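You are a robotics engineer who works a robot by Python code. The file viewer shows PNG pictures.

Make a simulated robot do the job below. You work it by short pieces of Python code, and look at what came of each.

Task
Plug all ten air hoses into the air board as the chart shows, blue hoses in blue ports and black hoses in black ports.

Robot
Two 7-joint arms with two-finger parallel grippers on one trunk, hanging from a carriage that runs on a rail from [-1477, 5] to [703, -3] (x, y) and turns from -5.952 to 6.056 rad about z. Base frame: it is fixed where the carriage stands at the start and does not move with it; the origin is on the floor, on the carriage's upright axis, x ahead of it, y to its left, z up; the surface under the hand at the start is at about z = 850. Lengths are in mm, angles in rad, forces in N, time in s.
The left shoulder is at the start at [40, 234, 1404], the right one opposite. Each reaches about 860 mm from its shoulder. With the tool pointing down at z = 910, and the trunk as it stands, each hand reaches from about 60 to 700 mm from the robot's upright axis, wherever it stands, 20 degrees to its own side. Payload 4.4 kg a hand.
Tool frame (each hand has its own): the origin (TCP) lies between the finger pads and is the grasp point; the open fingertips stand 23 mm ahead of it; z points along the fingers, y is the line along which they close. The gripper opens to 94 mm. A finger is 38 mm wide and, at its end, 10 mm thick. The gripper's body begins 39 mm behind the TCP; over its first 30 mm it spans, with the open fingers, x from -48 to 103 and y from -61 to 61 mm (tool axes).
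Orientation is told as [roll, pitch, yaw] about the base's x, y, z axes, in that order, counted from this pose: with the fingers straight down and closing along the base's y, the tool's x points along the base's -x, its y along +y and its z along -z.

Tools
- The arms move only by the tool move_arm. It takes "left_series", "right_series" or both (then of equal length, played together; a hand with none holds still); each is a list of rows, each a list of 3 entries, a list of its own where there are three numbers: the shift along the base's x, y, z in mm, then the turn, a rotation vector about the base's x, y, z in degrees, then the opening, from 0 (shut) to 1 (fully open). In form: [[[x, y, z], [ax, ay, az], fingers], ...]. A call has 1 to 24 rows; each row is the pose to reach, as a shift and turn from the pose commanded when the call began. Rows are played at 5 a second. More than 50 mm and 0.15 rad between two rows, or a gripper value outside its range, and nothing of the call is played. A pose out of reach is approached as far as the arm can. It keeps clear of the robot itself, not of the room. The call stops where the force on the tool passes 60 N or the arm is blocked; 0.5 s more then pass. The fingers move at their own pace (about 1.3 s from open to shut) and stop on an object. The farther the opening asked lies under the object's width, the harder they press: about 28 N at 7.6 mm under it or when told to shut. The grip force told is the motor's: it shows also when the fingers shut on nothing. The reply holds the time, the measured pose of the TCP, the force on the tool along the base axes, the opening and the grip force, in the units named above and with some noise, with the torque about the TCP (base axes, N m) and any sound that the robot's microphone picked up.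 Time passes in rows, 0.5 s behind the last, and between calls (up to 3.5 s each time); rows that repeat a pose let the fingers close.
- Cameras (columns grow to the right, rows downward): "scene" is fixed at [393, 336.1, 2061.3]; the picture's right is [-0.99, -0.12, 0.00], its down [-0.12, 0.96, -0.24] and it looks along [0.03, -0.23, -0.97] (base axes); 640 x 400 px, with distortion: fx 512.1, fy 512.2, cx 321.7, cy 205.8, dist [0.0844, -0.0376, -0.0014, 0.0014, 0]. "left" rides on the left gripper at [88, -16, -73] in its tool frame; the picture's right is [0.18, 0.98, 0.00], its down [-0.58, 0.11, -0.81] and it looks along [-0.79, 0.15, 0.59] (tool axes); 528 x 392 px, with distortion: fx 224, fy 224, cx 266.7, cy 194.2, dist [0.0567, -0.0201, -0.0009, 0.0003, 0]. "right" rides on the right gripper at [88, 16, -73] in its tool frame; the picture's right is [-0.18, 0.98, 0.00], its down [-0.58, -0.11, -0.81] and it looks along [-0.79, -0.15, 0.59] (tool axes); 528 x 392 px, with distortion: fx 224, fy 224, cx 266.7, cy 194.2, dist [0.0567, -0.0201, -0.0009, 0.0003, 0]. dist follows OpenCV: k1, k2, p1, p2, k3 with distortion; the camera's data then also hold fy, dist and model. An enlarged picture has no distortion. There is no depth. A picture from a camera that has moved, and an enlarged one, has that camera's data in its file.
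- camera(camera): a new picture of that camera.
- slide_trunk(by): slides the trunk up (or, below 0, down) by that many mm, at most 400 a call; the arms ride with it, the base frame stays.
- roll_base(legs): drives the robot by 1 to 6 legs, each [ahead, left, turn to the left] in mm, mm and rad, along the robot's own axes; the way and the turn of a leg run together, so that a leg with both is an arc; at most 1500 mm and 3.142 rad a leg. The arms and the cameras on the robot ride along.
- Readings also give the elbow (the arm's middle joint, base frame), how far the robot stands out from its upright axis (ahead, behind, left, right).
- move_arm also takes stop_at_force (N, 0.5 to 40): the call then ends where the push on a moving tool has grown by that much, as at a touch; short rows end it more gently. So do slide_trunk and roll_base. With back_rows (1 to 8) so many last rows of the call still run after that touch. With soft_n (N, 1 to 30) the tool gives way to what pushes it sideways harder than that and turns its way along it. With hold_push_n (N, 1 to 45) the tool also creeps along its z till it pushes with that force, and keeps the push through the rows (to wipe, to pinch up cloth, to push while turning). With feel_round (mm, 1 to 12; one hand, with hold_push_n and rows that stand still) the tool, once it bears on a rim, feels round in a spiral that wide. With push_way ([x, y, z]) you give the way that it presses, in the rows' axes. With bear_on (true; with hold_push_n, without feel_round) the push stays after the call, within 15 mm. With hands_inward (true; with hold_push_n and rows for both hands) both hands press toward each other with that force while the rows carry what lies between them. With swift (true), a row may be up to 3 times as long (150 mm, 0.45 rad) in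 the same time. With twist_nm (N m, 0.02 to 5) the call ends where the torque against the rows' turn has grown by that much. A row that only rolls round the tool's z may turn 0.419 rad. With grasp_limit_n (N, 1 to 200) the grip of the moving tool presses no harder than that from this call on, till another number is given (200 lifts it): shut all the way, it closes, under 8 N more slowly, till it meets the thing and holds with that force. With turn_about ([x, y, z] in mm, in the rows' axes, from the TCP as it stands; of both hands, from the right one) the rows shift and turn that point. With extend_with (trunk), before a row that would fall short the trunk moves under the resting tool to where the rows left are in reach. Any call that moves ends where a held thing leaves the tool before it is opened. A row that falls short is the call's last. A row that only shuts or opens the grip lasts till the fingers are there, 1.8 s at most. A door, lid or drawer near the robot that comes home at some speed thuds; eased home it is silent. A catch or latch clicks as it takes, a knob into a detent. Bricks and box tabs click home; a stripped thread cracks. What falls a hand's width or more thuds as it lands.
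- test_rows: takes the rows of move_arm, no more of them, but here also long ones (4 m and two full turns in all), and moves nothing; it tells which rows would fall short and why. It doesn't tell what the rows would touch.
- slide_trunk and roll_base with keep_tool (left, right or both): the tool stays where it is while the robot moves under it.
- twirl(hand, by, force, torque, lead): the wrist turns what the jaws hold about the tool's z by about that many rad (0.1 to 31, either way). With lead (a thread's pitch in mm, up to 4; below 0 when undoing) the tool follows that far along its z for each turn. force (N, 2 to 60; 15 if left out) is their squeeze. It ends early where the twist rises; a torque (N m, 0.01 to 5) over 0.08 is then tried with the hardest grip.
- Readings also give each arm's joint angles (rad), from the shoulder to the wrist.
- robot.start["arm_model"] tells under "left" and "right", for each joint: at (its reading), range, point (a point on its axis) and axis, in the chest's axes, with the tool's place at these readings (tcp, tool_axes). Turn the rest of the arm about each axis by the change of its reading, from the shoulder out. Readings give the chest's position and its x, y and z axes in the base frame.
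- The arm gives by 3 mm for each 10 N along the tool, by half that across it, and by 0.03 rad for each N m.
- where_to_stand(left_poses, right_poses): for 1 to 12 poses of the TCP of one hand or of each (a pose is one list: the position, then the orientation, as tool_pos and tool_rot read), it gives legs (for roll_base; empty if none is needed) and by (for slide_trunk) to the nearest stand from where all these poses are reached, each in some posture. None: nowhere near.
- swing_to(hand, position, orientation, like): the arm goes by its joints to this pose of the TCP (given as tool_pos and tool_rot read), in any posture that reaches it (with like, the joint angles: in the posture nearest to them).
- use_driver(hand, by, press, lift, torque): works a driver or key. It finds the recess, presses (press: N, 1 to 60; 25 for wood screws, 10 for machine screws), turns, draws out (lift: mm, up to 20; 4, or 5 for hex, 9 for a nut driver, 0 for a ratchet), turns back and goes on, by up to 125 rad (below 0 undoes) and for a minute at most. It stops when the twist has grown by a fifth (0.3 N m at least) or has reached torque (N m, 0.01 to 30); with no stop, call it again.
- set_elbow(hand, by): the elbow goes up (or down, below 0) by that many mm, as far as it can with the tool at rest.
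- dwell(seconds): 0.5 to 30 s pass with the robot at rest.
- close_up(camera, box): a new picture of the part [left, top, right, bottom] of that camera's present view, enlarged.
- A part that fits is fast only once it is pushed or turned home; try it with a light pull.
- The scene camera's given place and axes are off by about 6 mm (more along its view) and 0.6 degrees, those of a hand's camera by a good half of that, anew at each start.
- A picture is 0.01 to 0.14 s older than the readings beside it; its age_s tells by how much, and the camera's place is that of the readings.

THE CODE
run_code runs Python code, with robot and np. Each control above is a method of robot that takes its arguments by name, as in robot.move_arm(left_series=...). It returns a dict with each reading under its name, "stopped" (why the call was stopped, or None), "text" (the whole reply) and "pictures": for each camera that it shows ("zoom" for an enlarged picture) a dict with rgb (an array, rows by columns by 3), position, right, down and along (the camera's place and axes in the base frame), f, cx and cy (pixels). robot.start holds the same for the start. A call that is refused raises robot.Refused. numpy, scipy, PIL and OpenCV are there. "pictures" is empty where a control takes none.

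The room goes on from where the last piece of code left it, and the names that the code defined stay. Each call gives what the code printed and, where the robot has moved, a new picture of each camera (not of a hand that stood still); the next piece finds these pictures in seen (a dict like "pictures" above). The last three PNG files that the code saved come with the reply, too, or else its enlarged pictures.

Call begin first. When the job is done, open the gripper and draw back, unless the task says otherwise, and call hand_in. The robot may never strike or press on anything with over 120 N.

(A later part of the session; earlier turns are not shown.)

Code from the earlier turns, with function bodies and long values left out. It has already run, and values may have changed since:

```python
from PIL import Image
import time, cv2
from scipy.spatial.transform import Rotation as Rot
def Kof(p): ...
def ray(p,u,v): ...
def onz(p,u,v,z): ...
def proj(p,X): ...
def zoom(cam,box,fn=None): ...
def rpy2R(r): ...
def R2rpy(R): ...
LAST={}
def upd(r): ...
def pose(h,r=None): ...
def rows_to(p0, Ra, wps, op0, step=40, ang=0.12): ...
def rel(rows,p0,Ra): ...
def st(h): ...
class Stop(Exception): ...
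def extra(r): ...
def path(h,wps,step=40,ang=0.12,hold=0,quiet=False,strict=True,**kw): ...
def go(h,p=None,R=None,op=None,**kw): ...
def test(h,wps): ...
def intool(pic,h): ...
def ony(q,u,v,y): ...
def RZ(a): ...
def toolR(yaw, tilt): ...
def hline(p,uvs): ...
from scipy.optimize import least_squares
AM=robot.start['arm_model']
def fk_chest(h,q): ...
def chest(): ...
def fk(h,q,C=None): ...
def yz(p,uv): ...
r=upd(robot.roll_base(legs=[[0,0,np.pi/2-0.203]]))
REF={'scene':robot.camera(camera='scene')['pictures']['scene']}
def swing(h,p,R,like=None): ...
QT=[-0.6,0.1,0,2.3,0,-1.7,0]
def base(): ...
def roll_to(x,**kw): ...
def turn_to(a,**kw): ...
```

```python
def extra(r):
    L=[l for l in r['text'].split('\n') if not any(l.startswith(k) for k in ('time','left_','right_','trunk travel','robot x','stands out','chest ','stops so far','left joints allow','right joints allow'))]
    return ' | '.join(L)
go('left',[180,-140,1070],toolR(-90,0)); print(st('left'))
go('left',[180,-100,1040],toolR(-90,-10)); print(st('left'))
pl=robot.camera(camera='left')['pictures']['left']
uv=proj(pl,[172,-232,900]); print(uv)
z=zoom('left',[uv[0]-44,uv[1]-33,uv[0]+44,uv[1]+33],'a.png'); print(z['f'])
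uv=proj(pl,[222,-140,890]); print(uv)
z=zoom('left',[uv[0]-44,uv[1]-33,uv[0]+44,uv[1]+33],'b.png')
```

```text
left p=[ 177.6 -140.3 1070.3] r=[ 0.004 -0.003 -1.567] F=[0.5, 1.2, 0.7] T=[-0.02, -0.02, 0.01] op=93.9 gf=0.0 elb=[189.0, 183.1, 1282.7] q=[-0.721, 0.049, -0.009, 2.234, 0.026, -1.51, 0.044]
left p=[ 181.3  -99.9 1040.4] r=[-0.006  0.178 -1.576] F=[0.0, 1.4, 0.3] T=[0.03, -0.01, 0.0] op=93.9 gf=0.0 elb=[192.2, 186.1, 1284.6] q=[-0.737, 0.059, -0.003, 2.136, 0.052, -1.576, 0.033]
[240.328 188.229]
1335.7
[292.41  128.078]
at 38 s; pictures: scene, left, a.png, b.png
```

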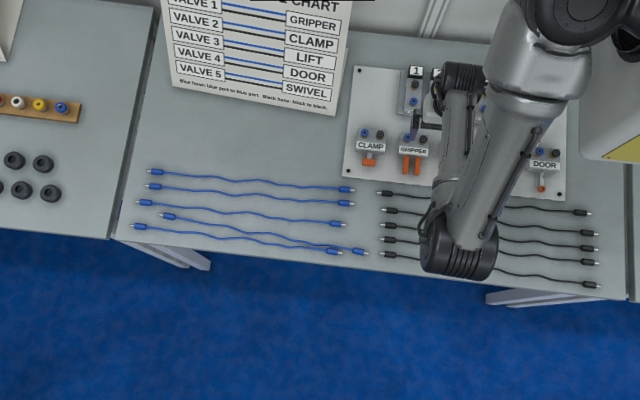

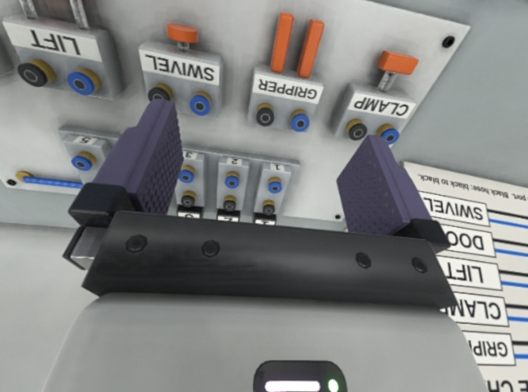

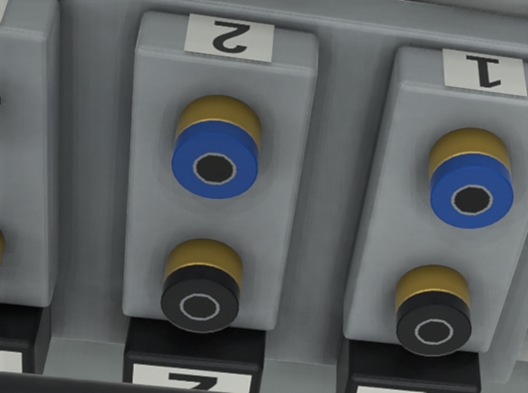

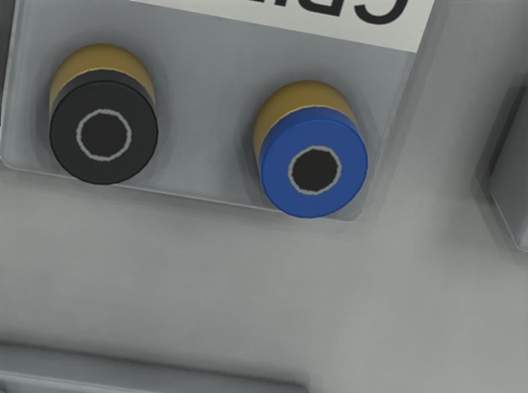

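```python
DT={'left':np.zeros(6),'right':np.zeros(6),'scene':np.zeros(6)}
def cal(p,cam,d=None):
    d=DT[cam] if d is None else d
    A=np.c_[p['right'],p['down'],p['along']]; U,_,V=np.linalg.svd(A); A=U@V
    q=dict(p); q['position']=p['position']+A@d[:3]; B=A@Rot.from_rotvec(d[3:]).as_matrix()
    q['right'],q['down'],q['along']=B.T; return q
def ortho(p,C,ex,ey,half,res):
    hx,hy=(half,half) if np.isscalar(half) else half
    gx=np.arange(-round(hx/res),round(hx/res)+1)*res; gy=np.arange(-round(hy/res),round(hy/res)+1)*res
    X=np.array(C)+gx[None,:,None]*np.array(ex)+gy[:,None,None]*np.array(ey)-p['position']
    x=X@p['right'];y=X@p['down'];z=np.maximum(X@p['along'],1e-3); x=x/z;y=y/z
    if 'dist' in p:
        k1,k2,p1,p2,_=p['dist']; r2=x*x+y*y; s=1+k1*r2+k2*r2*r2; x,y=x*s+2*p1*x*y+p2*(r2+2*x*x),y*s+p1*(r2+2*y*y)+2*p2*x*y
    return cv2.remap(p['rgb'],(x*p['f']+p['cx']).astype('f4'),(y*p.get('fy',p['f'])+p['cy']).astype('f4'),cv2.INTER_LINEAR)
SZ={'left':(528,392),'right':(528,392),'scene':(640,400)}
def zoom_at(cam,X,k=6,fn=None,full=None):
    full=full or robot.camera(camera=cam)['pictures'][cam]
    u,v=proj(cal(full,cam),X); W,H=SZ[cam]; w,h=W/k,H/k
    l=np.clip(u-w/2,0,W-w); t=np.clip(v-h/2,0,H-h)
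    return zoom(cam,[l,t,l+w,t+h],fn)
def ringT(r,res=0.1):
    g=np.arange(-70,71)*res; d=np.hypot(*np.meshgrid(g,g)); return np.exp(-((d-r)/0.45)**2).astype('f4'),(d<6.9).astype('f4')
def find_ring(z,cam,X,half=16):
    q=cal(z,cam); im=ortho(q,X,[1,0,0],[0,1,0],half+7,0.1)[:,:,0].astype('f4'); best=(-1,)
    for r in (3.8,4.0,4.2,4.4,4.6):
        T,M=ringT(r); c=cv2.matchTemplate(im,T[15:-15,15:-15],cv2.TM_CCOEFF_NORMED); _,m,_,(i,j)=cv2.minMaxLoc(c)
        if m>best[0]: best=(m,i,j,c,r)
    m,i,j,c,r=best
    if not(0<i<c.shape[1]-1 and 0<j<c.shape[0]-1): return 0,X,r
    di=0.5*(c[j,i-1]-c[j,i+1])/(c[j,i-1]-2*c[j,i]+c[j,i+1]); dj=0.5*(c[j-1,i]-c[j+1,i])/(c[j-1,i]-2*c[j,i]+c[j+1,i])
    return m,np.array(X)+np.array([(i+di-(c.shape[1]-1)/2)*0.1,(j+dj-(c.shape[0]-1)/2)*0.1,0]),r
B=REF['board']
pix={'1k':(208,88),'2k':(268,94),'3k':(328,100),'4k':(389,107),'5k':(450,114),'1b':(205,130),'2b':(265,137),'3b':(326,144),'4b':(387,151),'5b':(448,157),
'Cb':(80,209),'Ck':(120,214),'Gb':(190,222),'Gk':(231,227),'Sb':(301,235),'Sk':(342,240),'Lb':(411,247),'Lk':(452,252),'Db':(522,260),'Dk':(564,265)}
PORT={k:onz(B,*uv,905 if k[0].isdigit() else 895) for k,uv in pix.items()}
OBS=[]
def observe(cam,names=None,thr=0.55,half=14,verbose=True):
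    full=robot.camera(camera=cam)['pictures'][cam]; n=[]
    for k in names or PORT:
        X=PORT[k]; q=cal(full,cam); d=X-q['position']
        if d@q['along']<0.55*np.linalg.norm(d): continue
        u,v=proj(q,X); W,H=SZ[cam]
        if not(12<u<W-12 and 12<v<(H if cam=='scene' else 225)): continue
        z=zoom_at(cam,X,full=full); m,Y,r=find_ring(z,cam,X,half)
        if m>thr:
            uv=proj(cal(z,cam),Y); xy=(uv-[z['cx'],z['cy']])/z['f']
            OBS.append(dict(cam=cam,k=k,xy=xy,g={a:z[a] for a in('position','right','down','along')},t=LAST['time'])); n.append(f"{k}:{m:.2f},{r},{np.round((Y-X)[:2],1)}")
    print(len(n),' '.join(n) if verbose else '')
t0=time.time(); observe('left'); print(time.time()-t0)
```

```text
5 Cb:0.89,4.4,[-10.    6.6] Ck:0.94,4.6,[-11.6   6.4] Gb:0.93,4.6,[-14.    6.9] Gk:0.93,4.4,[-14.9   6.8] Lk:0.94,4.4,[15.4  8.3]
13.060975551605225
at 38 s; pictures: 081_zoom.png, 082_zoom.png, 083_zoom.png
```

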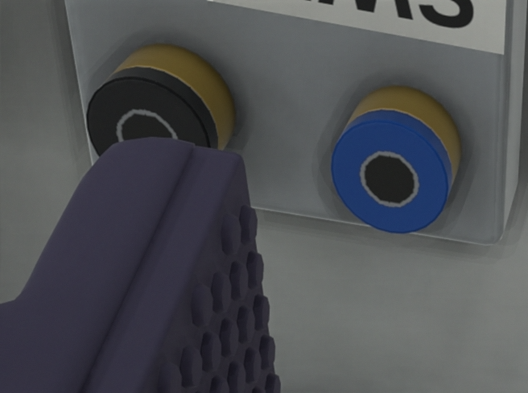

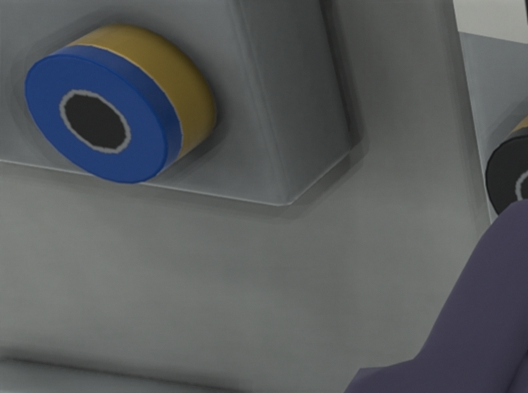

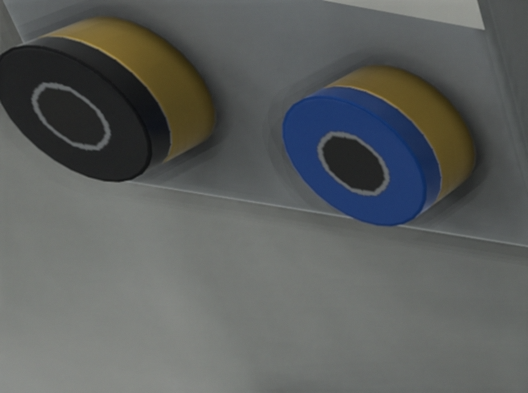

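```python
def tri(rs):
    A=np.zeros((3,3));b=np.zeros(3)
    for o,d in rs: M=np.eye(3)-np.outer(d,d); A+=M; b+=M@o
    X=np.linalg.solve(A,b); return X,[float(np.linalg.norm(np.cross(X-o,d))) for o,d in rs]
OBS=[]
lp={'Cb':(388,134),'Gb':(299,123),'Gk':(265,116),'Sb':(200,103),'Lb':(80,84),'Lk':(32,73),'1b':(275,188),'2b':(232,183),'5b':(80,162)}
for k,uv in lp.items(): print(k,*tri([(pl['position'],ray(pl,*uv)),(B['position'],ray(B,*pix[k]))]), onz(pl,*uv,900)-onz(B,*pix[k],900))
```

```text
Cb [ 345.571 -141.492  875.904] [4.71820026476959, 4.718200264769711] [-19.013  11.071   0.   ]
Gb [ 237.337 -152.113  853.904] [2.617879697660218, 2.6178796976602787] [-17.771   7.818   0.   ]
Gk [ 194.191 -159.808  833.   ] [3.0134833527807365, 3.013483352780685] [-16.744   9.139   0.   ]
Sb [  33.585 -330.499  424.612] [2.077123624527186, 2.0771236245271973] [-17.185  11.118   0.   ]
Lb [  55.442 -105.441  960.937] [5.478153077576974, 5.478153077577007] [-20.496   9.438   0.   ]
Lk [  14.084 -111.402  944.151] [5.92552867810997, 5.92552867810997] [-19.241  11.57    0.   ]
1b [ 228.895 -250.552  865.85 ] [3.8024938115194145, 3.8024938115194904] [-17.585   6.356   0.   ]
2b [ 165.645 -252.297  862.725] [7.055330557468341, 7.0553305574682925] [-18.835   6.041  -0.   ]
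5b [   7.158 -210.317  922.471] [10.930312980046597, 10.930312980046578] [-21.636  11.168   0.   ]
at 38 s; pictures: none, as the robot has not moved
```

```python
PORT={k:onz(B,*uv,900)+[-19,9,0] for k,uv in pix.items()}
def bundle(cams,fixports=False,verbose=True):
    ob=[o for o in OBS if o['cam'] in cams]; ks=[] if fixports else sorted({o['k'] for o in ob})
    A=np.array([np.c_[o['g']['right'],o['g']['down'],o['g']['along']] for o in ob]); U,_,V=np.linalg.svd(A); A=U@V
    C=np.array([o['g']['position'] for o in ob]); xy=np.array([o['xy'] for o in ob]); ci=np.array([cams.index(o['cam']) for o in ob])
    P0=np.array([PORT[k] for k in ks]).reshape(-1,3)
    def res(x,raw=False):
        D=x[:6*len(cams)].reshape(-1,6); P=dict(PORT); P.update(zip(ks,x[6*len(cams):].reshape(-1,3)))
        X=np.array([P[o['k']] for o in ob]); c=np.einsum('nij,ni->nj',A,X-C)-D[ci,:3]; c=Rot.from_rotvec(-D[ci,3:]).apply(c)
        e=(c[:,:2]/c[:,2:]-xy)*c[:,2:]*np.where([o['cam']=='scene' for o in ob],0.4,1)[:,None]
        if raw: return e
        return np.r_[e.ravel(),D[:,:3].ravel()/50,D[:,3:].ravel()/0.1,(x[6*len(cams):]-P0.ravel())/300]
    x0=np.r_[np.concatenate([DT[c] for c in cams]),P0.ravel()]
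    s=least_squares(res,x0,loss='soft_l1',f_scale=0.3,x_scale='jac')
    for i,c in enumerate(cams): DT[c]=s.x[6*i:6*i+6]; print(c,DT[c][:3],np.degrees(DT[c][3:]))
    PORT.update(zip(ks,s.x[6*len(cams):].reshape(-1,3)))
    e=res(s.x,True); print('rms',np.sqrt((e**2).mean()),'max',np.abs(e).max(),len(ob))
    if verbose:
        for k in ks: print(k,PORT[k],sum(o['k']==k for o in ob))
    return ob,e
observe('left')
for p,yaw,tilt in [([150,-130,1050],-90,-25),([80,-130,1030],-120,15),([170,-120,1020],-60,35)]:
    go('left',p,toolR(yaw,tilt)); upd(robot.dwell(seconds=0.7)); print(st('left')); observe('left')
_=bundle(['left'])
```

```text
15 1k:0.98,4.4,[ 0.6 -5.4] 2k:0.98,4.4,[-0.6 -4.3] 3k:0.98,4.4,[-2.1 -3.3] 1b:0.98,4.4,[ 1.7 -3.7] 2b:0.98,4.4,[-0.1 -3.6] 3b:0.98,4.4,[-1.  -3.2] 5b:0.97,4.4,[-3.4 -1.8] Cb:0.91,4.4,[ 5.1 -2.2] Ck:0.97,4.4,[ 4.2 -2.3] Gb:0.96,4.4,[ 2.9 -1.9] Gk:0.97,4.4,[ 2.8 -2. ] Sb:0.97,4.4,[ 1.2 -1.5] Sk:0.61,4.4,[ 0.8 -1.5] Lb:0.97,4.4,[-2.1 -0.2] Lk:0.96,4.4,[-2.7 -0.2]
left p=[ 150.7 -129.9 1048.4] r=[ 0.002  0.438 -1.562] F=[0.1, -0.5, 0.4] T=[-0.03, 0.01, -0.01] op=93.9 gf=0.1 elb=[172.0, 124.1, 1247.5] q=[-0.536, 0.01, -0.063, 2.049, 0.007, -1.95, 0.075]
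10 1b:0.98,4.4,[ 2.6 -3.4] 2b:0.98,4.4,[ 0.8 -3.3] 3b:0.98,4.4,[-0.2 -3. ] Cb:0.96,4.4,[ 6.2 -1.7] Gb:0.91,4.4,[ 3.9 -1.4] Gk:0.93,4.4,[ 3.7 -1.5] Sb:0.86,4.4,[ 2. -1.] Sk:0.95,4.4,[ 1.6 -1. ] Lb:0.96,4.4,[-1.5  0.4] Lk:0.96,4.4,[-2.2  0.3]
left p=[  80.8 -131.4 1032.2] r=[ 0.001 -0.264 -2.099] F=[-0.3, 0.2, -1.2] T=[-0.01, 0.02, 0.02] op=93.9 gf=0.1 elb=[224.5, 189.8, 1292.2] q=[-0.747, 0.175, -0.346, 2.098, -0.079, -1.08, -0.141]
14 1k:0.97,4.4,[ 3.2 -6.6] 2k:0.98,4.4,[ 2.  -5.5] 3k:0.98,4.4,[ 0.6 -4.2] 4k:0.98,4.4,[ 0.2 -4. ] 5k:0.98,4.4,[-0.3 -3.6] 1b:0.97,4.4,[ 4.2 -5. ] 2b:0.97,4.4,[ 2.5 -4.7] 3b:0.98,4.4,[ 1.8 -4.3] 4b:0.97,4.4,[ 0.8 -4. ] 5b:0.98,4.4,[-0.2 -2.6] Lb:0.96,4.4,[ 1.  -1.3] Lk:0.96,4.4,[ 0.6 -1.3] Db:0.96,4.4,[-1.2 -0.8] Dk:0.96,4.4,[-0.8 -0.7]
left p=[ 169.2 -116.3 1018.7] r=[ 0.012 -0.609 -1.053] F=[-0.6, 0.0, -0.2] T=[0.01, 0.01, -0.02] op=93.9 gf=0.0 elb=[292.9, 190.1, 1316.4] q=[-0.784, 0.372, -0.475, 1.99, -0.782, -1.0, 1.491]
8 1k:0.96,4.4,[ 1.1 -2.5] 2k:0.95,4.4,[ 0.2 -0.9] 3k:0.94,4.4,[-0.4  0.8] 1b:0.97,4.4,[ 2.1 -1.3] 2b:0.95,4.4,[ 0.9 -0.7] Cb:0.97,4.4,[ 5.9 -1.3] Ck:0.97,4.4,[ 4.7 -1.2] Gb:0.96,4.4,[ 3.4 -0.5]
left [-2.839  2.311  2.733] [ 0.477  0.389 -0.303]
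rms 0.13978452557636897 max 0.7668872525573251 47
1b [ 217.635 -223.433  902.228] 4
1k [ 217.358 -267.88   902.081] 3
2b [ 159.781 -223.14   902.573] 4
2k [ 159.639 -267.482  902.482] 3
3b [ 101.956 -223.273  902.286] 3
3k [ 102.13  -267.015  902.858] 3
4b [  44.099 -223.02   902.347] 1
4k [  44.057 -267.892  901.985] 1
5b [ -14.933 -224.748  900.608] 2
5k [ -13.676 -267.677  901.974] 1
Cb [ 328.682 -129.12   902.091] 3
Ck [ 290.505 -129.128  902.159] 2
Db [ -86.593 -128.392  902.63 ] 1
Dk [-124.797 -128.502  902.387] 1
Gb [ 224.554 -128.714  902.877] 3
Gk [ 186.544 -128.402  904.021] 2
Lb [  17.257 -128.594  902.907] 3
Lk [ -20.755 -128.621  902.792] 3
Sb [ 121.049 -128.383  904.027] 2
Sk [  83.328 -128.373  904.037] 2
at 47 s; pictures: scene, left, 148_zoom.png, 149_zoom.png, 150_zoom.png
```

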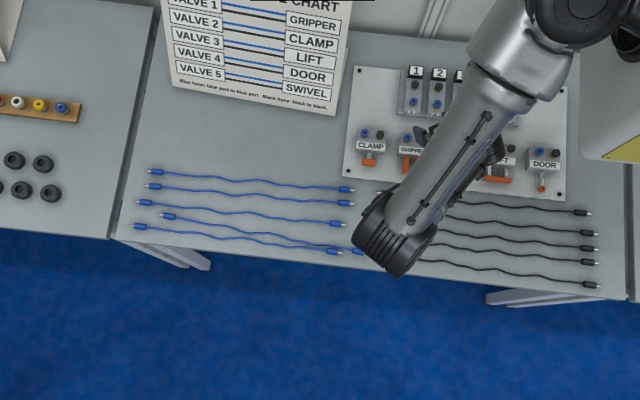

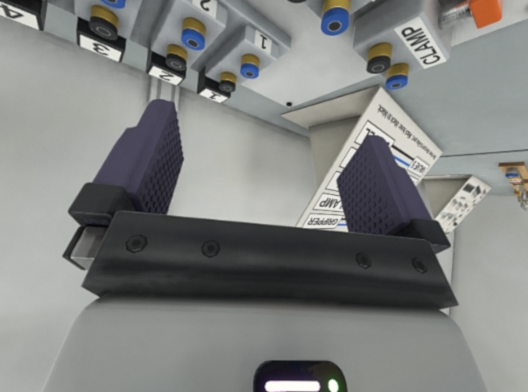

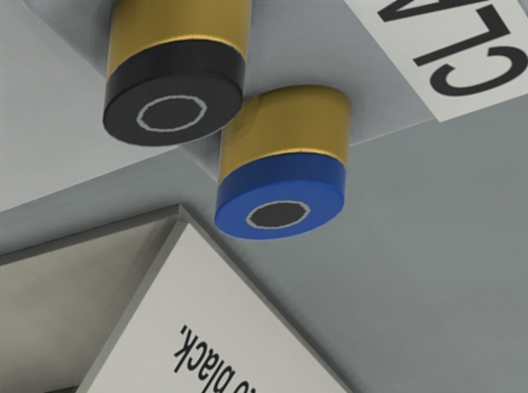

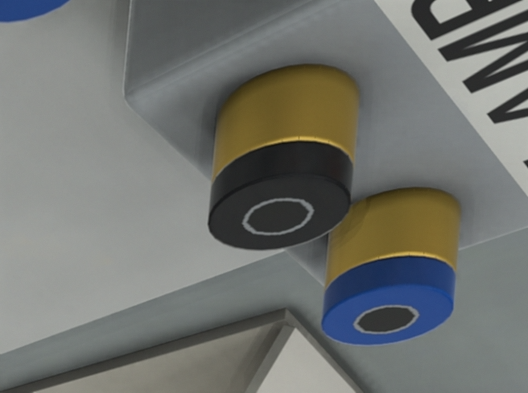

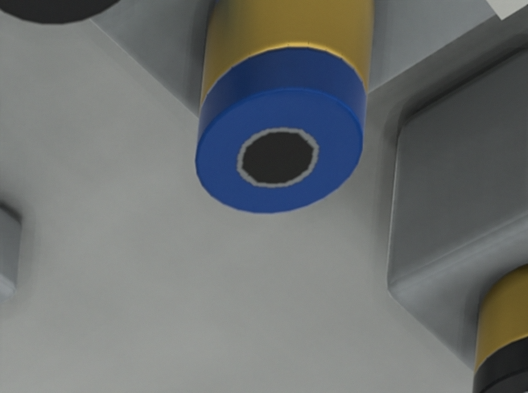

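```python
for p,yaw,tilt in [([130,-180,1020],0,0),([20,-190,1020],0,15),([20,-170,1040],-90,-15),([40,-190,1020],-180,5),([230,-190,1020],-180,15)]:
    go('left',p,toolR(yaw,tilt)); upd(robot.dwell(seconds=0.7)); print(st('left')); observe('left',half=7,verbose=False)
ob,e=bundle(['left'])
for t in sorted({o['t'] for o in ob}):
    m=np.array([o['t']==t for o in ob]); print(t,e[m].mean(0),e[m].std(0))
```

```text
left p=[ 130.6 -181.1 1019.1] r=[-0.003 -0.003 -0.002] F=[-0.3, 0.2, 0.5] T=[0.0, 0.01, -0.03] op=93.9 gf=0.1 elb=[172.2, 136.2, 1253.4] q=[-0.569, 0.019, -0.133, 2.016, -0.059, -1.445, 1.702]
8 
left p=[  19.3 -190.  1019.7] r=[-0.002 -0.262  0.007] F=[-1.2, 0.0, 0.5] T=[-0.02, -0.01, 0.01] op=93.9 gf=0.1 elb=[103.2, 105.4, 1243.2] q=[-0.478, -0.143, -0.428, 1.841, -0.56, -1.55, 1.965]
15 
left p=[  20.2 -172.5 1040.8] r=[-0.005  0.26  -1.572] F=[-0.1, -0.3, 0.1] T=[0.03, -0.01, -0.01] op=93.9 gf=0.1 elb=[239.2, 28.8, 1220.5] q=[-0.255, 0.239, -0.7, 1.936, 0.194, -1.778, 0.757]
14 
left p=[  40.9 -188.5 1018.7] r=[ 0.004 -0.086 -3.137] F=[0.3, -0.3, -0.4] T=[0.01, 0.01, -0.01] op=93.9 gf=0.1 elb=[347.3, -72.2, 1255.0] q=[0.058, 0.578, -1.203, 1.953, 0.281, -1.347, -0.351]
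8 
left p=[ 227.3 -188.6 1022.1] r=[-0.002 -0.262  3.139] F=[-0.2, -0.5, 0.3] T=[-0.01, 0.0, 0.04] op=93.9 gf=0.2 elb=[485.0, -55.4, 1383.8] q=[0.007, 1.084, -1.133, 1.962, 0.661, -0.756, -0.616]
15 
left [-2.643  2.404  2.704] [-0.002  0.413 -0.276]
rms 0.5449415397955576 max 2.2854640345472195 107
1b [ 218.679 -225.611  903.385] 8
1k [ 218.619 -270.583  903.249] 5
2b [ 160.712 -225.602  903.318] 7
2k [ 160.845 -270.547  903.23 ] 6
3b [ 102.538 -225.496  903.192] 6
3k [ 102.7   -270.532  903.167] 6
4b [  44.929 -225.645  902.824] 5
4k [  44.926 -270.675  902.859] 5
5b [ -13.612 -225.845  902.542] 5
5k [ -13.437 -270.877  902.533] 4
Cb [ 329.372 -130.746  903.642] 5
Ck [ 291.413 -130.62   903.557] 4
Db [ -86.476 -130.393  902.775] 3
Dk [-125.621 -130.43   902.697] 2
Gb [ 225.622 -130.528  903.546] 6
Gk [ 187.85  -130.684  903.348] 6
Lb [  17.785 -130.522  903.023] 7
Lk [ -20.436 -130.604  902.601] 6
Sb [ 121.882 -130.641  903.21 ] 6
Sk [  83.751 -130.571  903.161] 5
38.5 [ 0.452 -0.118] [0.142 0.104]
40.2 [ 0.016 -0.056] [0.164 0.089]
43.0 [ 0.978 -0.341] [0.248 0.188]
47.2 [-0.985  0.004] [0.105 0.068]
50.4 [ 0.192 -0.229] [0.14  0.128]
52.1 [-0.243 -0.065] [0.082 0.078]
56.0 [-0.026  0.184] [0.153 0.086]
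59.9 [-0.141  1.894] [0.167 0.175]
62.0 [-0.274  0.237] [0.176 0.151]
at 62 s; pictures: scene, left, 230_zoom.png, 231_zoom.png, 232_zoom.png
```

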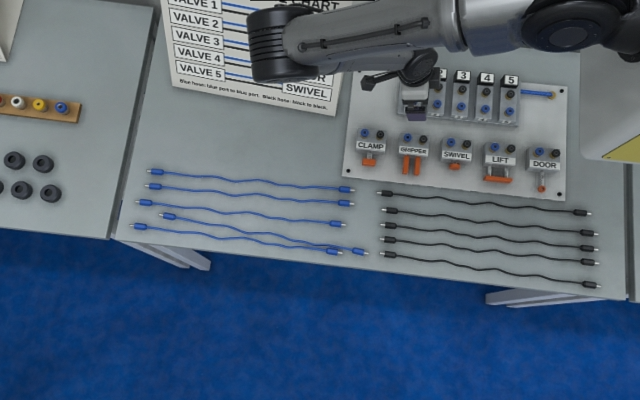

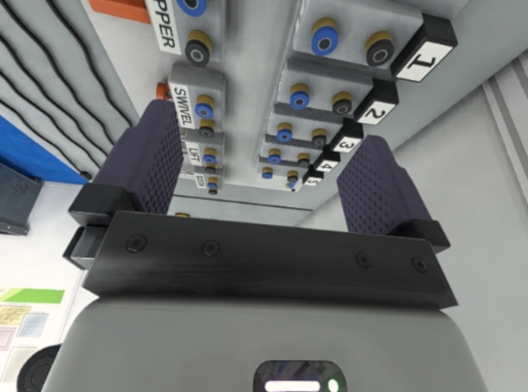

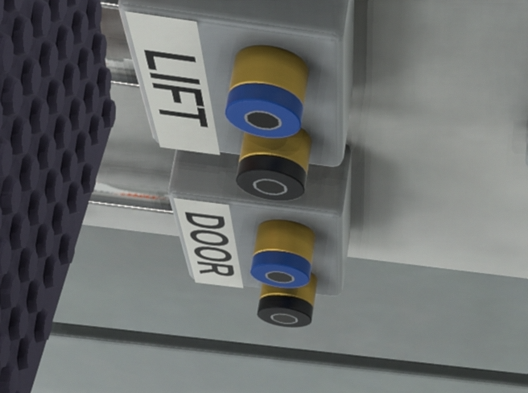

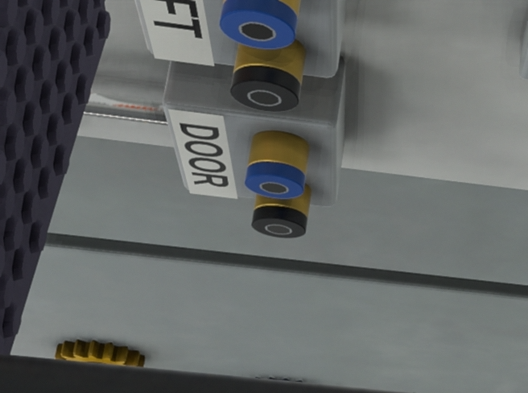

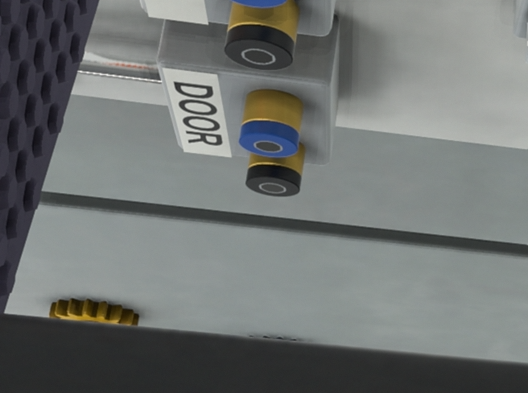

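```python
def grid(g):
    x0,y0,z0,a,sv,dr,da,sa,dp,ox,dz=g; P={}
    for i in range(5):
        P[f'{i+1}b']=[(2-i)*sv,0,0]; P[f'{i+1}k']=[(2-i)*sv,-dr,0]
        P['CGSLD'[i]+'b']=[(2-i)*sa+dp+ox,da,dz]; P['CGSLD'[i]+'k']=[(2-i)*sa-dp+ox,da,dz]
    return {k:RZ(a)@np.array(v,float)+[x0,y0,z0] for k,v in P.items()}
def bundle2(cams,g0,fixg=False):
    ob=[o for o in OBS if o['cam'] in cams]; vs=sorted({(o['cam'],o['t']) for o in ob}); vi=np.array([vs.index((o['cam'],o['t'])) for o in ob])
    A=np.array([np.c_[o['g']['right'],o['g']['down'],o['g']['along']] for o in ob]); U,_,V=np.linalg.svd(A); A=U@V
    C=np.array([o['g']['position'] for o in ob]); xy=np.array([o['xy'] for o in ob]); ci=np.array([cams.index(o['cam']) for o in ob]); n=6*len(cams)
    def res(x,raw=False):
        D=x[:n].reshape(-1,6); P=grid(g0 if fixg else x[n:n+11]); W=x[n+11:].reshape(-1,6)
        X=np.array([P[o['k']] for o in ob]); c=np.einsum('nij,ni->nj',A,X-C)-D[ci,:3]-W[vi,:3]; c=Rot.from_rotvec(-D[ci,3:]-W[vi,3:]).apply(c)
        e=(c[:,:2]/c[:,2:]-xy)*c[:,2:]
        if raw: return e,W
        return np.r_[e.ravel()/0.08,D[:,:3].ravel()/5,D[:,3:].ravel()/0.01,W[:,:3].ravel()/0.8,W[:,3:].ravel()/0.003,(x[n:n+11]-g0)/20]
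    s=least_squares(res,np.r_[np.concatenate([DT[c] for c in cams]),g0,np.zeros(6*len(vs))],loss='soft_l1',f_scale=2,x_scale='jac')
    for i,c in enumerate(cams): DT[c]=s.x[6*i:6*i+6]; print(c,DT[c][:3],np.degrees(DT[c][3:]))
    e,W=res(s.x,True); print('rms',np.sqrt((e**2).mean()),np.abs(e).max()); print(np.c_[W[:,:3],np.degrees(W[:,3:])]); print(s.x[n:n+11]); return s.x[n:n+11]
G=bundle2(['left'],np.array([102.6,-225.6,903,0,58,45,95,104,19,0,0.]))
PORT=grid(G)
print(intool(cal(robot.camera(camera='left')['pictures']['left'],'left'),'left')['position'])
go('left',[230,-120,1060],toolR(-100,0)); print(st('left'))
go('left',[270,-20,950],toolR(-90,0)); print(st('left'))
upd(robot.dwell(seconds=0.5))
z1=zoom_at('left',[262,5,857],4,'a.png')
```

```text
left [-2.012  1.938  3.071] [-0.007  0.244 -0.249]
rms 0.02099920329445271 0.06625860061177286
[[ 0.633 -0.155  0.047 -0.03  -0.004  0.022]
 [ 0.224  0.197  0.112  0.007 -0.009 -0.013]
 [ 0.74  -0.552 -0.167 -0.004  0.035  0.052]
 [-1.187 -0.037  0.033  0.095  0.042 -0.062]
 [ 0.051 -0.433 -0.392 -0.011 -0.002 -0.011]
 [-0.211 -0.25   0.217  0.033  0.016 -0.017]
 [ 0.444 -0.125  0.11  -0.04  -0.065 -0.02 ]
 [-0.672  1.389  0.645 -0.044  0.001  0.063]
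 [-0.231  0.313 -0.517 -0.004  0.006 -0.035]]
[ 102.617 -225.5    902.548   -0.169   57.968   44.969   94.938  103.944   19.001    0.017   -0.024]
[ 84.282 -17.528 -72.131]
left p=[ 230.7 -120.9 1059. ] r=[ 0.003 -0.001 -1.745] F=[0.0, -0.1, -0.5] T=[-0.02, -0.02, 0.0] op=93.9 gf=0.0 elb=[471.4, 43.3, 1377.2] q=[-0.483, 0.981, -0.7, 2.197, 0.286, -1.18, 0.833]
left p=[271.9 -23.  950.7] r=[-0.002  0.    -1.572] F=[0.4, -1.0, 0.6] T=[0.01, 0.02, 0.01] op=93.9 gf=0.0 elb=[441.0, 96.4, 1363.8] q=[-0.658, 0.86, -0.682, 1.808, 0.113, -0.784, 0.96]
at 66 s; pictures: scene, left, a.png
```

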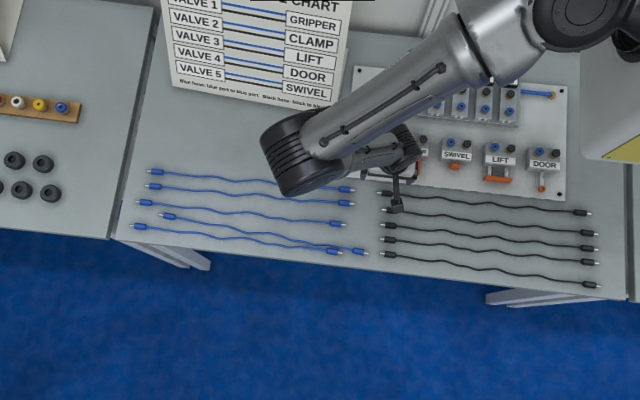

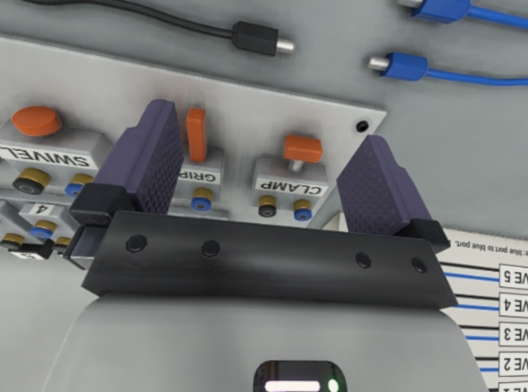

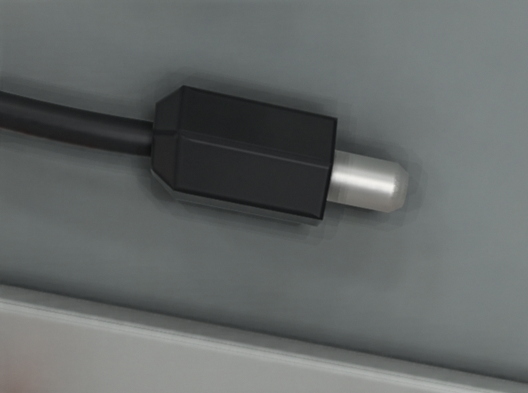

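```python
def gridimg(im,res,step,half,col=(255,255,0)):
    im=im.copy(); H,W=im.shape[:2]; cx,cy=(W-1)/2,(H-1)/2
    for i in range(-40,41):
        x=int(round(cx+i*step/res)); y=int(round(cy+i*step/res))
        if 0<=x<W: cv2.line(im,(x,0),(x,8 if i%2 else 14),col,1); cv2.putText(im,str(i*step),(x+2,24),0,0.35,col) if i%2==0 else None
        if 0<=y<H: cv2.line(im,(0,y),(8 if i%2 else 14,y),col,1); cv2.putText(im,str(i*step),(16,y+4),0,0.35,col) if i%2==0 else None
    return im
def gam(im,g=0.6): return (255*(im/255.)**g).astype('u1')
def save(im,fn): Image.fromarray(np.ascontiguousarray(im)).save(fn)
V=[cal(z1,'left')]
go('left',[270,40,930],toolR(-90,0)); upd(robot.dwell(seconds=0.5)); V.append(cal(zoom_at('left',[262,5,857],5),'left'))
go('left',[250,5,930],toolR(0,0)); upd(robot.dwell(seconds=0.5)); V.append(cal(zoom_at('left',[262,5,857],5),'left')); print(st('left'))
ims=[gridimg(gam(ortho(v,[262,5,857],[1,0,0],[0,-1,0],(35,16),0.1)),0.1,5,0) for v in V]
save(np.vstack(ims),'a.png'); print([v['position'] for v in V])
```

```text
left p=[246.8   6.  927. ] r=[-0.003  0.001  0.005] F=[-0.1, 0.4, 0.6] T=[0.0, 0.02, -0.01] op=93.9 gf=0.2 elb=[293.9, 216.8, 1338.9] q=[-0.892, 0.34, -0.119, 1.731, 0.164, -0.805, 1.805]
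[array([ 255.379,   60.673, 1022.943]), array([ 253.882,  124.372, 1002.34 ]), array([ 164.433,  -11.503, 1000.143])]
at 72 s; pictures: scene, left, a.png
```

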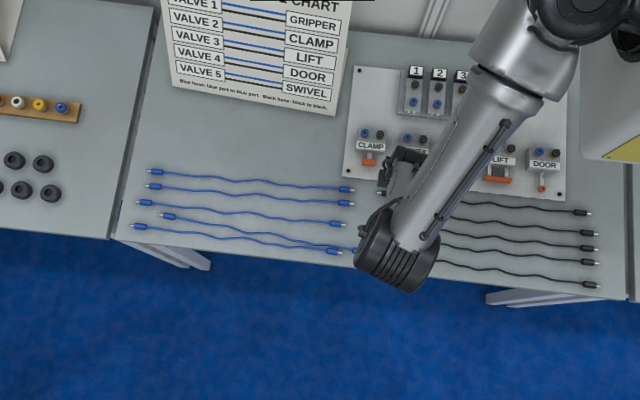

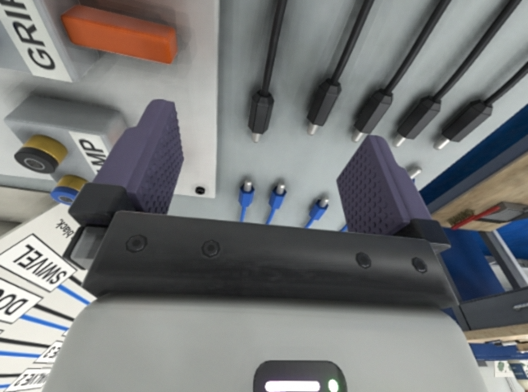

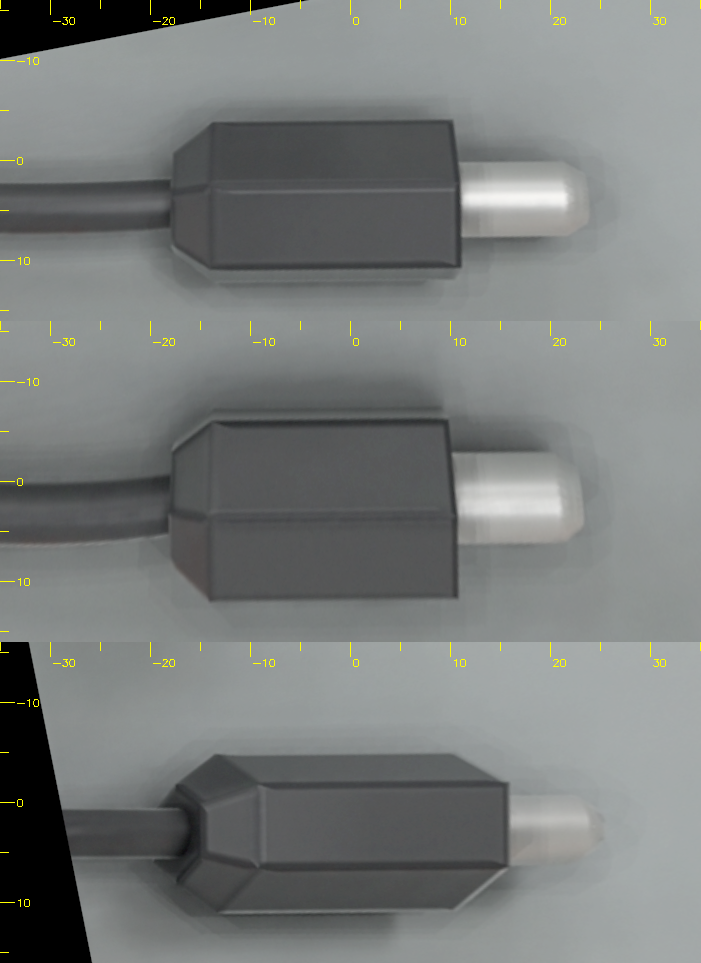

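```python
go('left',[200,-60,1060],toolR(-90,0),op=0.15); print(st('left'))
go('left',[70,-130,1060],toolR(-90,0)); print(st('left'))
go('right',[-250,-120,1130],toolR(-45,0)); print(st('right'))
go('right',[-130,-100,1150],toolR(0,-15)); print(st('right'))
upd(robot.dwell(seconds=0.5))
zr=zoom_at('right',[70,-110,1120],2,'a.png')
```

```text
left p=[ 200.2  -60.3 1062.1] r=[ 0.005  0.    -1.575] F=[1.2, -0.1, 0.6] T=[-0.01, 0.0, 0.0] op=13.9 gf=0.0 elb=[441.8, 104.9, 1369.4] q=[-0.691, 0.859, -0.637, 2.246, 0.093, -1.211, 0.983]
left p=[  71.8 -131.2 1058.2] r=[ 0.001 -0.001 -1.572] F=[0.4, -0.4, -0.5] T=[-0.01, 0.02, 0.0] op=13.9 gf=0.0 elb=[319.8, 72.7, 1259.4] q=[-0.407, 0.478, -0.777, 2.161, 0.024, -1.545, 0.885]
right p=[-251.2 -119.6 1129.6] r=[ 0.    -0.001 -0.781] F=[0.5, 0.0, 1.1] T=[-0.01, 0.0, 0.04] op=93.9 gf=0.1 elb=[-395.2, 173.9, 1290.4] q=[-0.702, 0.295, -0.367, 2.423, -0.024, -1.672, -0.33]
right p=[-130.2 -101.7 1153.2] r=[ 0.     0.263 -0.003] F=[1.2, 0.0, -0.2] T=[-0.02, 0.01, 0.03] op=93.9 gf=0.0 elb=[-310.7, 129.2, 1251.6] q=[-0.518, 0.093, -0.88, 2.276, -0.565, -2.016, -0.915]
at 81 s; pictures: scene, right, left, a.png
```

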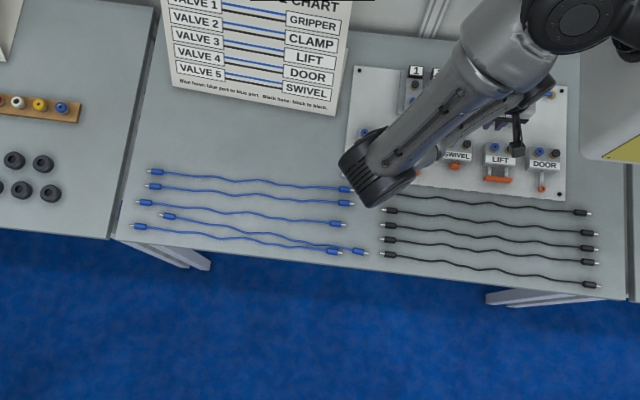

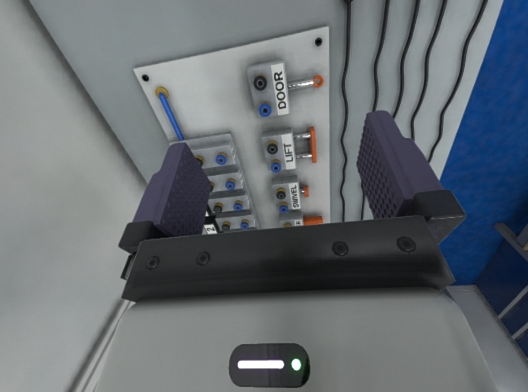

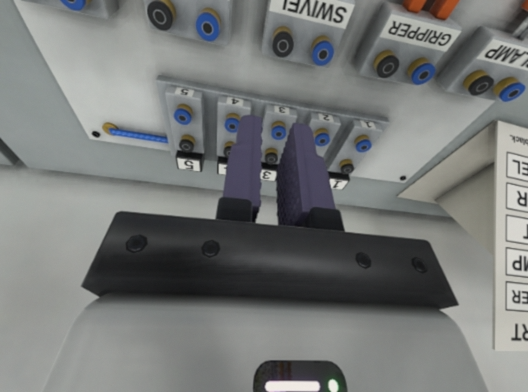

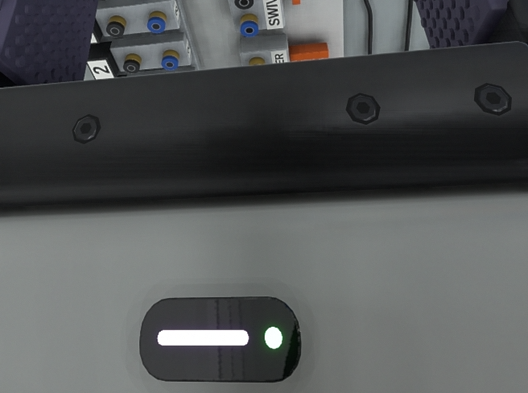

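```python
observe('right',half=14,verbose=False)
go('right',[-110,-170,1030],toolR(-20,10)); upd(robot.dwell(seconds=0.5)); observe('right',half=14,verbose=False)
go('right',[-110,-130,1040],toolR(-70,0)); upd(robot.dwell(seconds=0.5)); observe('right',half=14,verbose=False)
go('right',[-110,-110,1130],toolR(0,55)); print(st('right'))
upd(robot.dwell(seconds=0.5))
zr=zoom_at('right',[70,-110,1120],2,'a.png')
```

```text
10 
13 
12 
right p=[-110.4 -110.8 1130.3] r=[-0.001 -0.963  0.002] F=[-0.3, 0.6, 0.4] T=[0.02, 0.02, 0.02] op=93.9 gf=0.0 elb=[-517.1, 53.7, 1293.8] q=[-0.367, 0.688, -0.888, 2.211, 0.803, -0.688, -0.904]
at 89 s; pictures: scene, right, a.png
```

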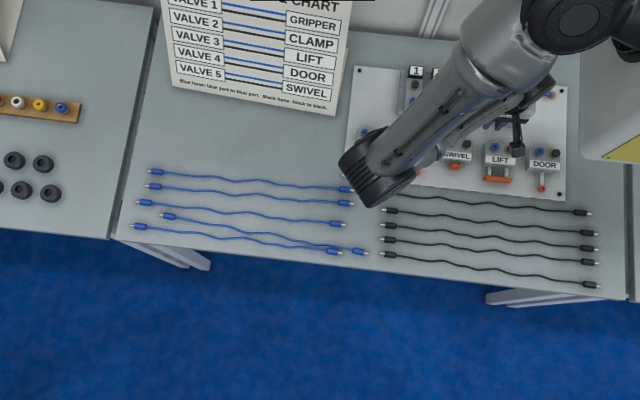

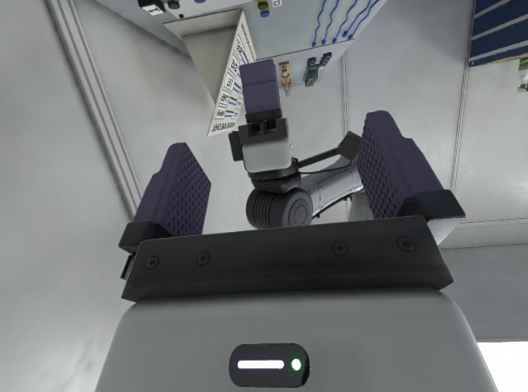

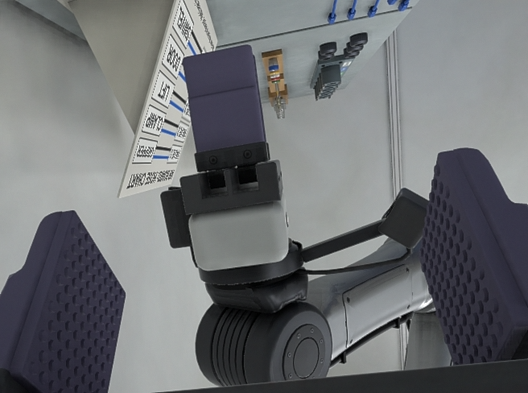

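```python
G2=bundle2(['left','right'],G); G=G2; PORT=grid(G)
p,R=pose('left')
im=ortho(cal(zr,'right'),p+R@[35,-15,-70],R[:,0],R[:,2],(110,110),0.3)
save(gridimg(gam(im,0.7),0.3,10,0),'a.png'); print(intool(cal(zr,'right'),'left')['position'], intool(cal(zr,'right'),'right')['position'])
```

```text
left [-2.086  1.658  2.611] [-0.011  0.247 -0.251]
right [-5.27   0.334 -4.338] [0.036 0.027 0.069]
rms 0.02103772599002792 0.06790088268375497
[[ 0.827 -0.233  0.022 -0.034 -0.005  0.02 ]
 [ 0.279  0.214  0.189 -0.001 -0.011 -0.016]
 [ 0.46  -0.527 -0.109 -0.007  0.035  0.055]
 [-0.929 -0.033 -0.101  0.094  0.045 -0.063]
 [ 0.106 -0.416 -0.304 -0.003 -0.004 -0.016]
 [-0.107 -0.403 -0.183  0.04   0.015 -0.021]
 [-0.025 -0.043  0.191 -0.045 -0.07  -0.023]
 [-0.654  1.687  1.21  -0.042  0.007  0.071]
 [-0.07   0.273 -0.661  0.001  0.01  -0.029]
 [-0.712  0.276 -0.188 -0.033 -0.027 -0.017]
 [ 0.232  0.03   1.201  0.057  0.03  -0.064]
 [ 0.307 -0.298 -1.046 -0.02  -0.     0.089]]
[ 102.399 -225.719  901.789   -0.165   58.201   45.155   95.32   104.359   19.072    0.015   -0.036]
[  34.155 -298.403  -38.37 ] [ 92.724  13.274 -76.851]
at 89 s; pictures: a.png
```

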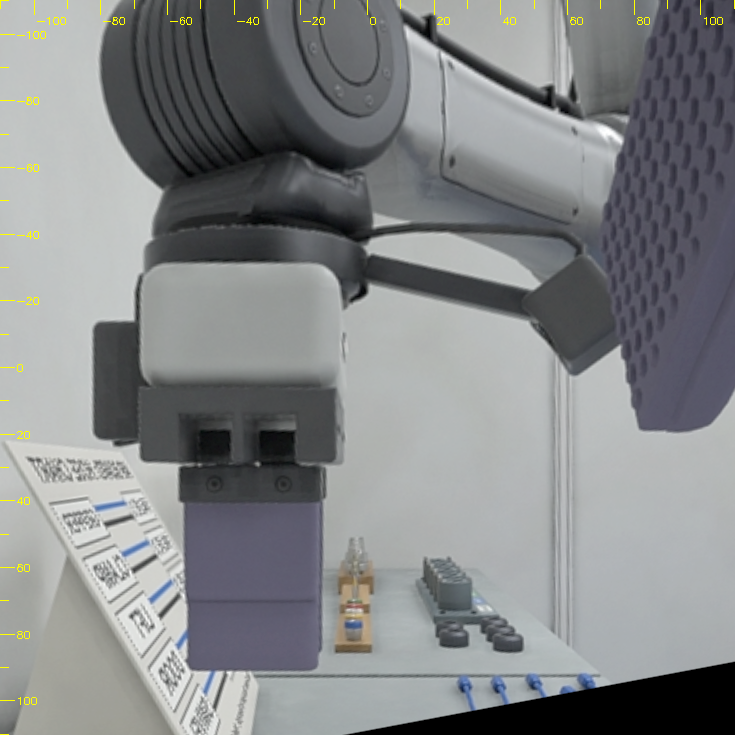

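```python
go('right',[-300,-150,1150],toolR(-80,10)); print(st('right'))
def rodr(a,t):
    K=np.array([[0,-a[2],a[1]],[a[2],0,-a[0]],[-a[1],a[0],0]]); return np.eye(3)+np.sin(t)*K+(1-np.cos(t))*K@K
MD={h:(np.array(AM[h]['point']),np.array(AM[h]['axis'])/np.linalg.norm(AM[h]['axis'],axis=1)[:,None],np.array(AM[h]['at']),np.array(AM[h]['tcp']),np.array(AM[h]['tool_axes']).T,np.array(AM[h]['range'])) for h in AM}
def fkj(h,q):
    P,Ax,at,tcp,TR,_=MD[h]; R=np.eye(3);t=np.zeros(3);pts=np.zeros((7,3));ax=np.zeros((7,3))
    for i in range(7):
        pts[i]=R@P[i]+t; ax[i]=R@Ax[i]; Ri=rodr(Ax[i],q[i]-at[i]); t=R@(P[i]-Ri@P[i])+t; R=R@Ri
    p=R@tcp+t; return p,R@TR,pts,np.r_[np.cross(ax,p-pts).T/300,ax.T]
def ik(h,p,R,q,C,iters=60,ns=0.15):
    c,A=C; p=A.T@(np.array(p)-c); R=A.T@R; q=np.array(q,float); rg=MD[h][5]; mid=rg.mean(1); hw=(rg[:,1]-rg[:,0])/2
    for it in range(iters):
        pp,RR,pts,J=fkj(h,q); e=np.r_[(p-pp)/300,cv2.Rodrigues(R@RR.T)[0].ravel()]
        Jp=J.T@np.linalg.inv(J@J.T+1e-4*np.eye(6)); d=Jp@e
        if it<iters-6: u=(q-mid)/hw; d+=(np.eye(7)-Jp@J)@(-ns*4*u**5/hw)
        d*=min(1,0.3/max(np.abs(d).max(),1e-9)); q=np.clip(q+d,rg[:,0],rg[:,1])
    return q,np.linalg.norm(e),pts@A.T+c
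def marg(h,q): rg=MD[h][5]; return np.minimum(q-rg[:,0],rg[:,1]-q).min()
def CH(x,z,hd=-90): return np.array([x,0,z],float),RZ(hd)
def best(h,p,R,C,n=8):
    rs=np.random.RandomState(0); rg=MD[h][5]; out=[]
    for i in range(n):
        q0=np.array([-0.4,0.6,-0.6,1.5,0,-0.8,0])+rs.randn(7)*[.3,.3,.6,.2,1.5,.6,1.5]
        q,e,pts=ik(h,p,R,np.clip(q0,rg[:,0],rg[:,1]),C)
        if e<2e-3 and not any(np.abs(q-o[1]).max()<0.5 for o in out): out.append((marg(h,q),q,pts[3]))
    return sorted(out,key=lambda o:-o[0])
for name,p,R in [('pick0',[230,60,880],toolR(0,35)),('pick180',[-180,60,880],toolR(180,35)),('act90',[120,-100,935],toolR(90,-55)),('act120',[120,-100,935],toolR(120,-55)),('act60',[120,-100,935],toolR(60,-55)),('val180',[90,-250,935],toolR(180,-55)),('val0',[120,-250,935],toolR(0,-55))]:
    for dx in(-250,0,250):
        for o in best('left',p,R,CH(p[0]-234-dx,1560))[:2]: print(name,dx,round(o[0],2),o[1].round(2),o[2].round())
```

```text
right p=[-298.7 -150.  1151.7] r=[ 0.    -0.168 -1.4  ] F=[0.6, 0.1, 0.3] T=[0.03, -0.01, 0.02] op=93.9 gf=0.1 elb=[-402.6, 188.1, 1303.0] q=[-0.764, 0.293, -0.143, 2.492, 0.084, -1.522, 0.145]
pick0 -250 0.19 [ 0.11 -0.22 -2.2   0.93 -2.61  1.6   0.43] [ 375.  -63. 1200.]
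pick0 -250 0.18 [ 0.02 -0.16 -1.99  0.93  0.3  -1.65 -2.82] [ 391.  -35. 1195.]
pick0 0 0.39 [-0.76  0.18 -0.53  1.46  2.34  1.23 -0.54] [ 283.  196. 1272.]
pick0 0 0.36 [-0.79  0.12 -0.43  1.46 -0.86 -1.17  2.54] [ 262.  206. 1277.]
pick0 250 0.38 [-0.77  0.01  0.45  1.39 -0.53 -0.54  1.71] [  -1.  202. 1273.]
pick0 250 0.25 [ 0.08  0.88 -2.    1.39 -0.05 -1.12 -2.75] [ 251.  -48. 1299.]
pick180 -250 0.75 [-0.33  0.35 -1.32  1.39 -0.17 -0.39 -0.18] [ 169.   72. 1215.]
pick180 -250 0.66 [-0.49  0.29 -1.05  1.39  0.1  -0.38 -0.68] [ 150.  120. 1230.]
pick180 0 0.78 [-0.37  0.82 -1.27  1.46 -0.04  0.01 -0.21] [  73.   52. 1298.]
pick180 0 0.78 [-0.37  0.82 -1.26  1.46 -0.55  0.01  0.3 ] [  73.   53. 1298.]
pick180 250 0.73 [-0.43  0.95 -1.06  0.94 -0.27  0.69 -0.03] [-141.   45. 1335.]
pick180 250 0.52 [-0.63  0.82 -0.49  0.94 -0.86  0.8   0.24] [-167.   95. 1328.]
act90 -250 0.55 [-0.32  0.14 -1.27  1.32 -1.36 -1.18 -1.26] [ 395.   70. 1202.]
act90 0 0.79 [-0.36  0.7  -1.23  1.59 -1.35 -1.08 -0.98] [ 338.   58. 1270.]
act90 0 0.21 [-0.84 -0.19  0.22  1.59 -0.87  0.34 -2.44] [  56.  215. 1292.]
act90 250 0.86 [-0.29  1.03 -1.32  1.32 -1.53 -1.03 -0.32] [ 177.   15. 1349.]
act90 250 0.43 [-0.73  0.19  0.49  1.32 -0.93  0.59 -2.05] [ -43.  182. 1269.]
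act120 -250 0.34 [-0.37 -0.06 -1.12  1.15 -1.33 -1.47 -1.04] [ 319.   80. 1208.]
act120 0 0.66 [-0.49  0.5  -0.97  1.58 -1.2  -1.29 -0.96] [ 276.  105. 1250.]
act120 250 0.78 [-0.37  0.97 -1.16  1.45 -1.05 -1.16 -0.45] [ 163.   33. 1336.]
act120 250 0.38 [-0.68 -0.02  0.59  1.45 -0.91  0.21 -1.94] [-121.  176. 1253.]
act60 -250 0.72 [-0.28  0.32 -1.3   1.45 -1.38 -0.76 -1.48] [ 458.   52. 1206.]
act60 -250 0.18 [-0.79 -0.22 -0.26  1.45  2.19 -0.22  0.38] [ 282.  197. 1282.]
act60 0 0.92 [-0.23  0.84 -1.37  1.58 -1.62 -0.77 -0.93] [ 378.   17. 1293.]
act60 0 0.32 [-0.83  0.09  0.09  1.58  1.91 -0.53  0.98] [ 156.  214. 1285.]
act60 250 0.85 [-0.1   1.07 -1.57  1.15 -2.02 -1.01 -0.15] [ 183.  -19. 1353.]
act60 250 0.59 [-0.55  0.19  0.76  1.15  1.69 -1.22  1.05] [ -37.  129. 1237.]
val180 -250 0.08 [ 0.4  -0.32 -1.63  0.58  0.3  -1.88 -0.22] [ 193. -172. 1240.]
val180 -250 0.05 [ 0.23 -0.35 -1.11  0.58 -0.33 -1.88 -0.41] [ 186. -132. 1230.]
val180 0 0.37 [-0.22 -0.03 -0.35  1.34 -0.98 -1.62 -1.01] [  68.   12. 1189.]
val180 0 0.18 [ 0.63  0.34 -2.    1.34  0.62 -1.82  0.03] [ 189. -242. 1259.]
val180 250 0.62 [-0.27  0.22  0.05  1.36 -0.79 -1.24 -1.23] [ -78.   26. 1199.]
val180 250 0.51 [-0.13  0.63 -0.62  1.36 -0.31 -1.5  -0.81] [  47.  -24. 1246.]
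val0 -250 0.82 [ 0.48  0.42 -1.75  1.36 -0.89  0.12 -1.82] [ 494. -200. 1243.]
val0 -250 0.7 [-0.    0.3  -0.9   1.36  1.33 -0.65  1.63] [ 458.  -58. 1195.]
val0 0 0.96 [-0.19  0.56 -0.44  1.35  1.67 -1.02  1.17] [ 309.   -5. 1237.]
val0 0 0.9 [ 0.04  0.78 -0.98  1.35 -1.03  0.72 -2.11] [ 365.  -68. 1276.]
val0 250 0.51 [ 0.06  0.69 -0.28  0.59  1.82 -1.5   0.62] [ 102.  -87. 1268.]
val0 250 0.44 [ 0.11  0.77 -0.63  0.59 -1.01  1.41 -2.57] [ 118.  -96. 1283.]
at 92 s; pictures: scene, right
```

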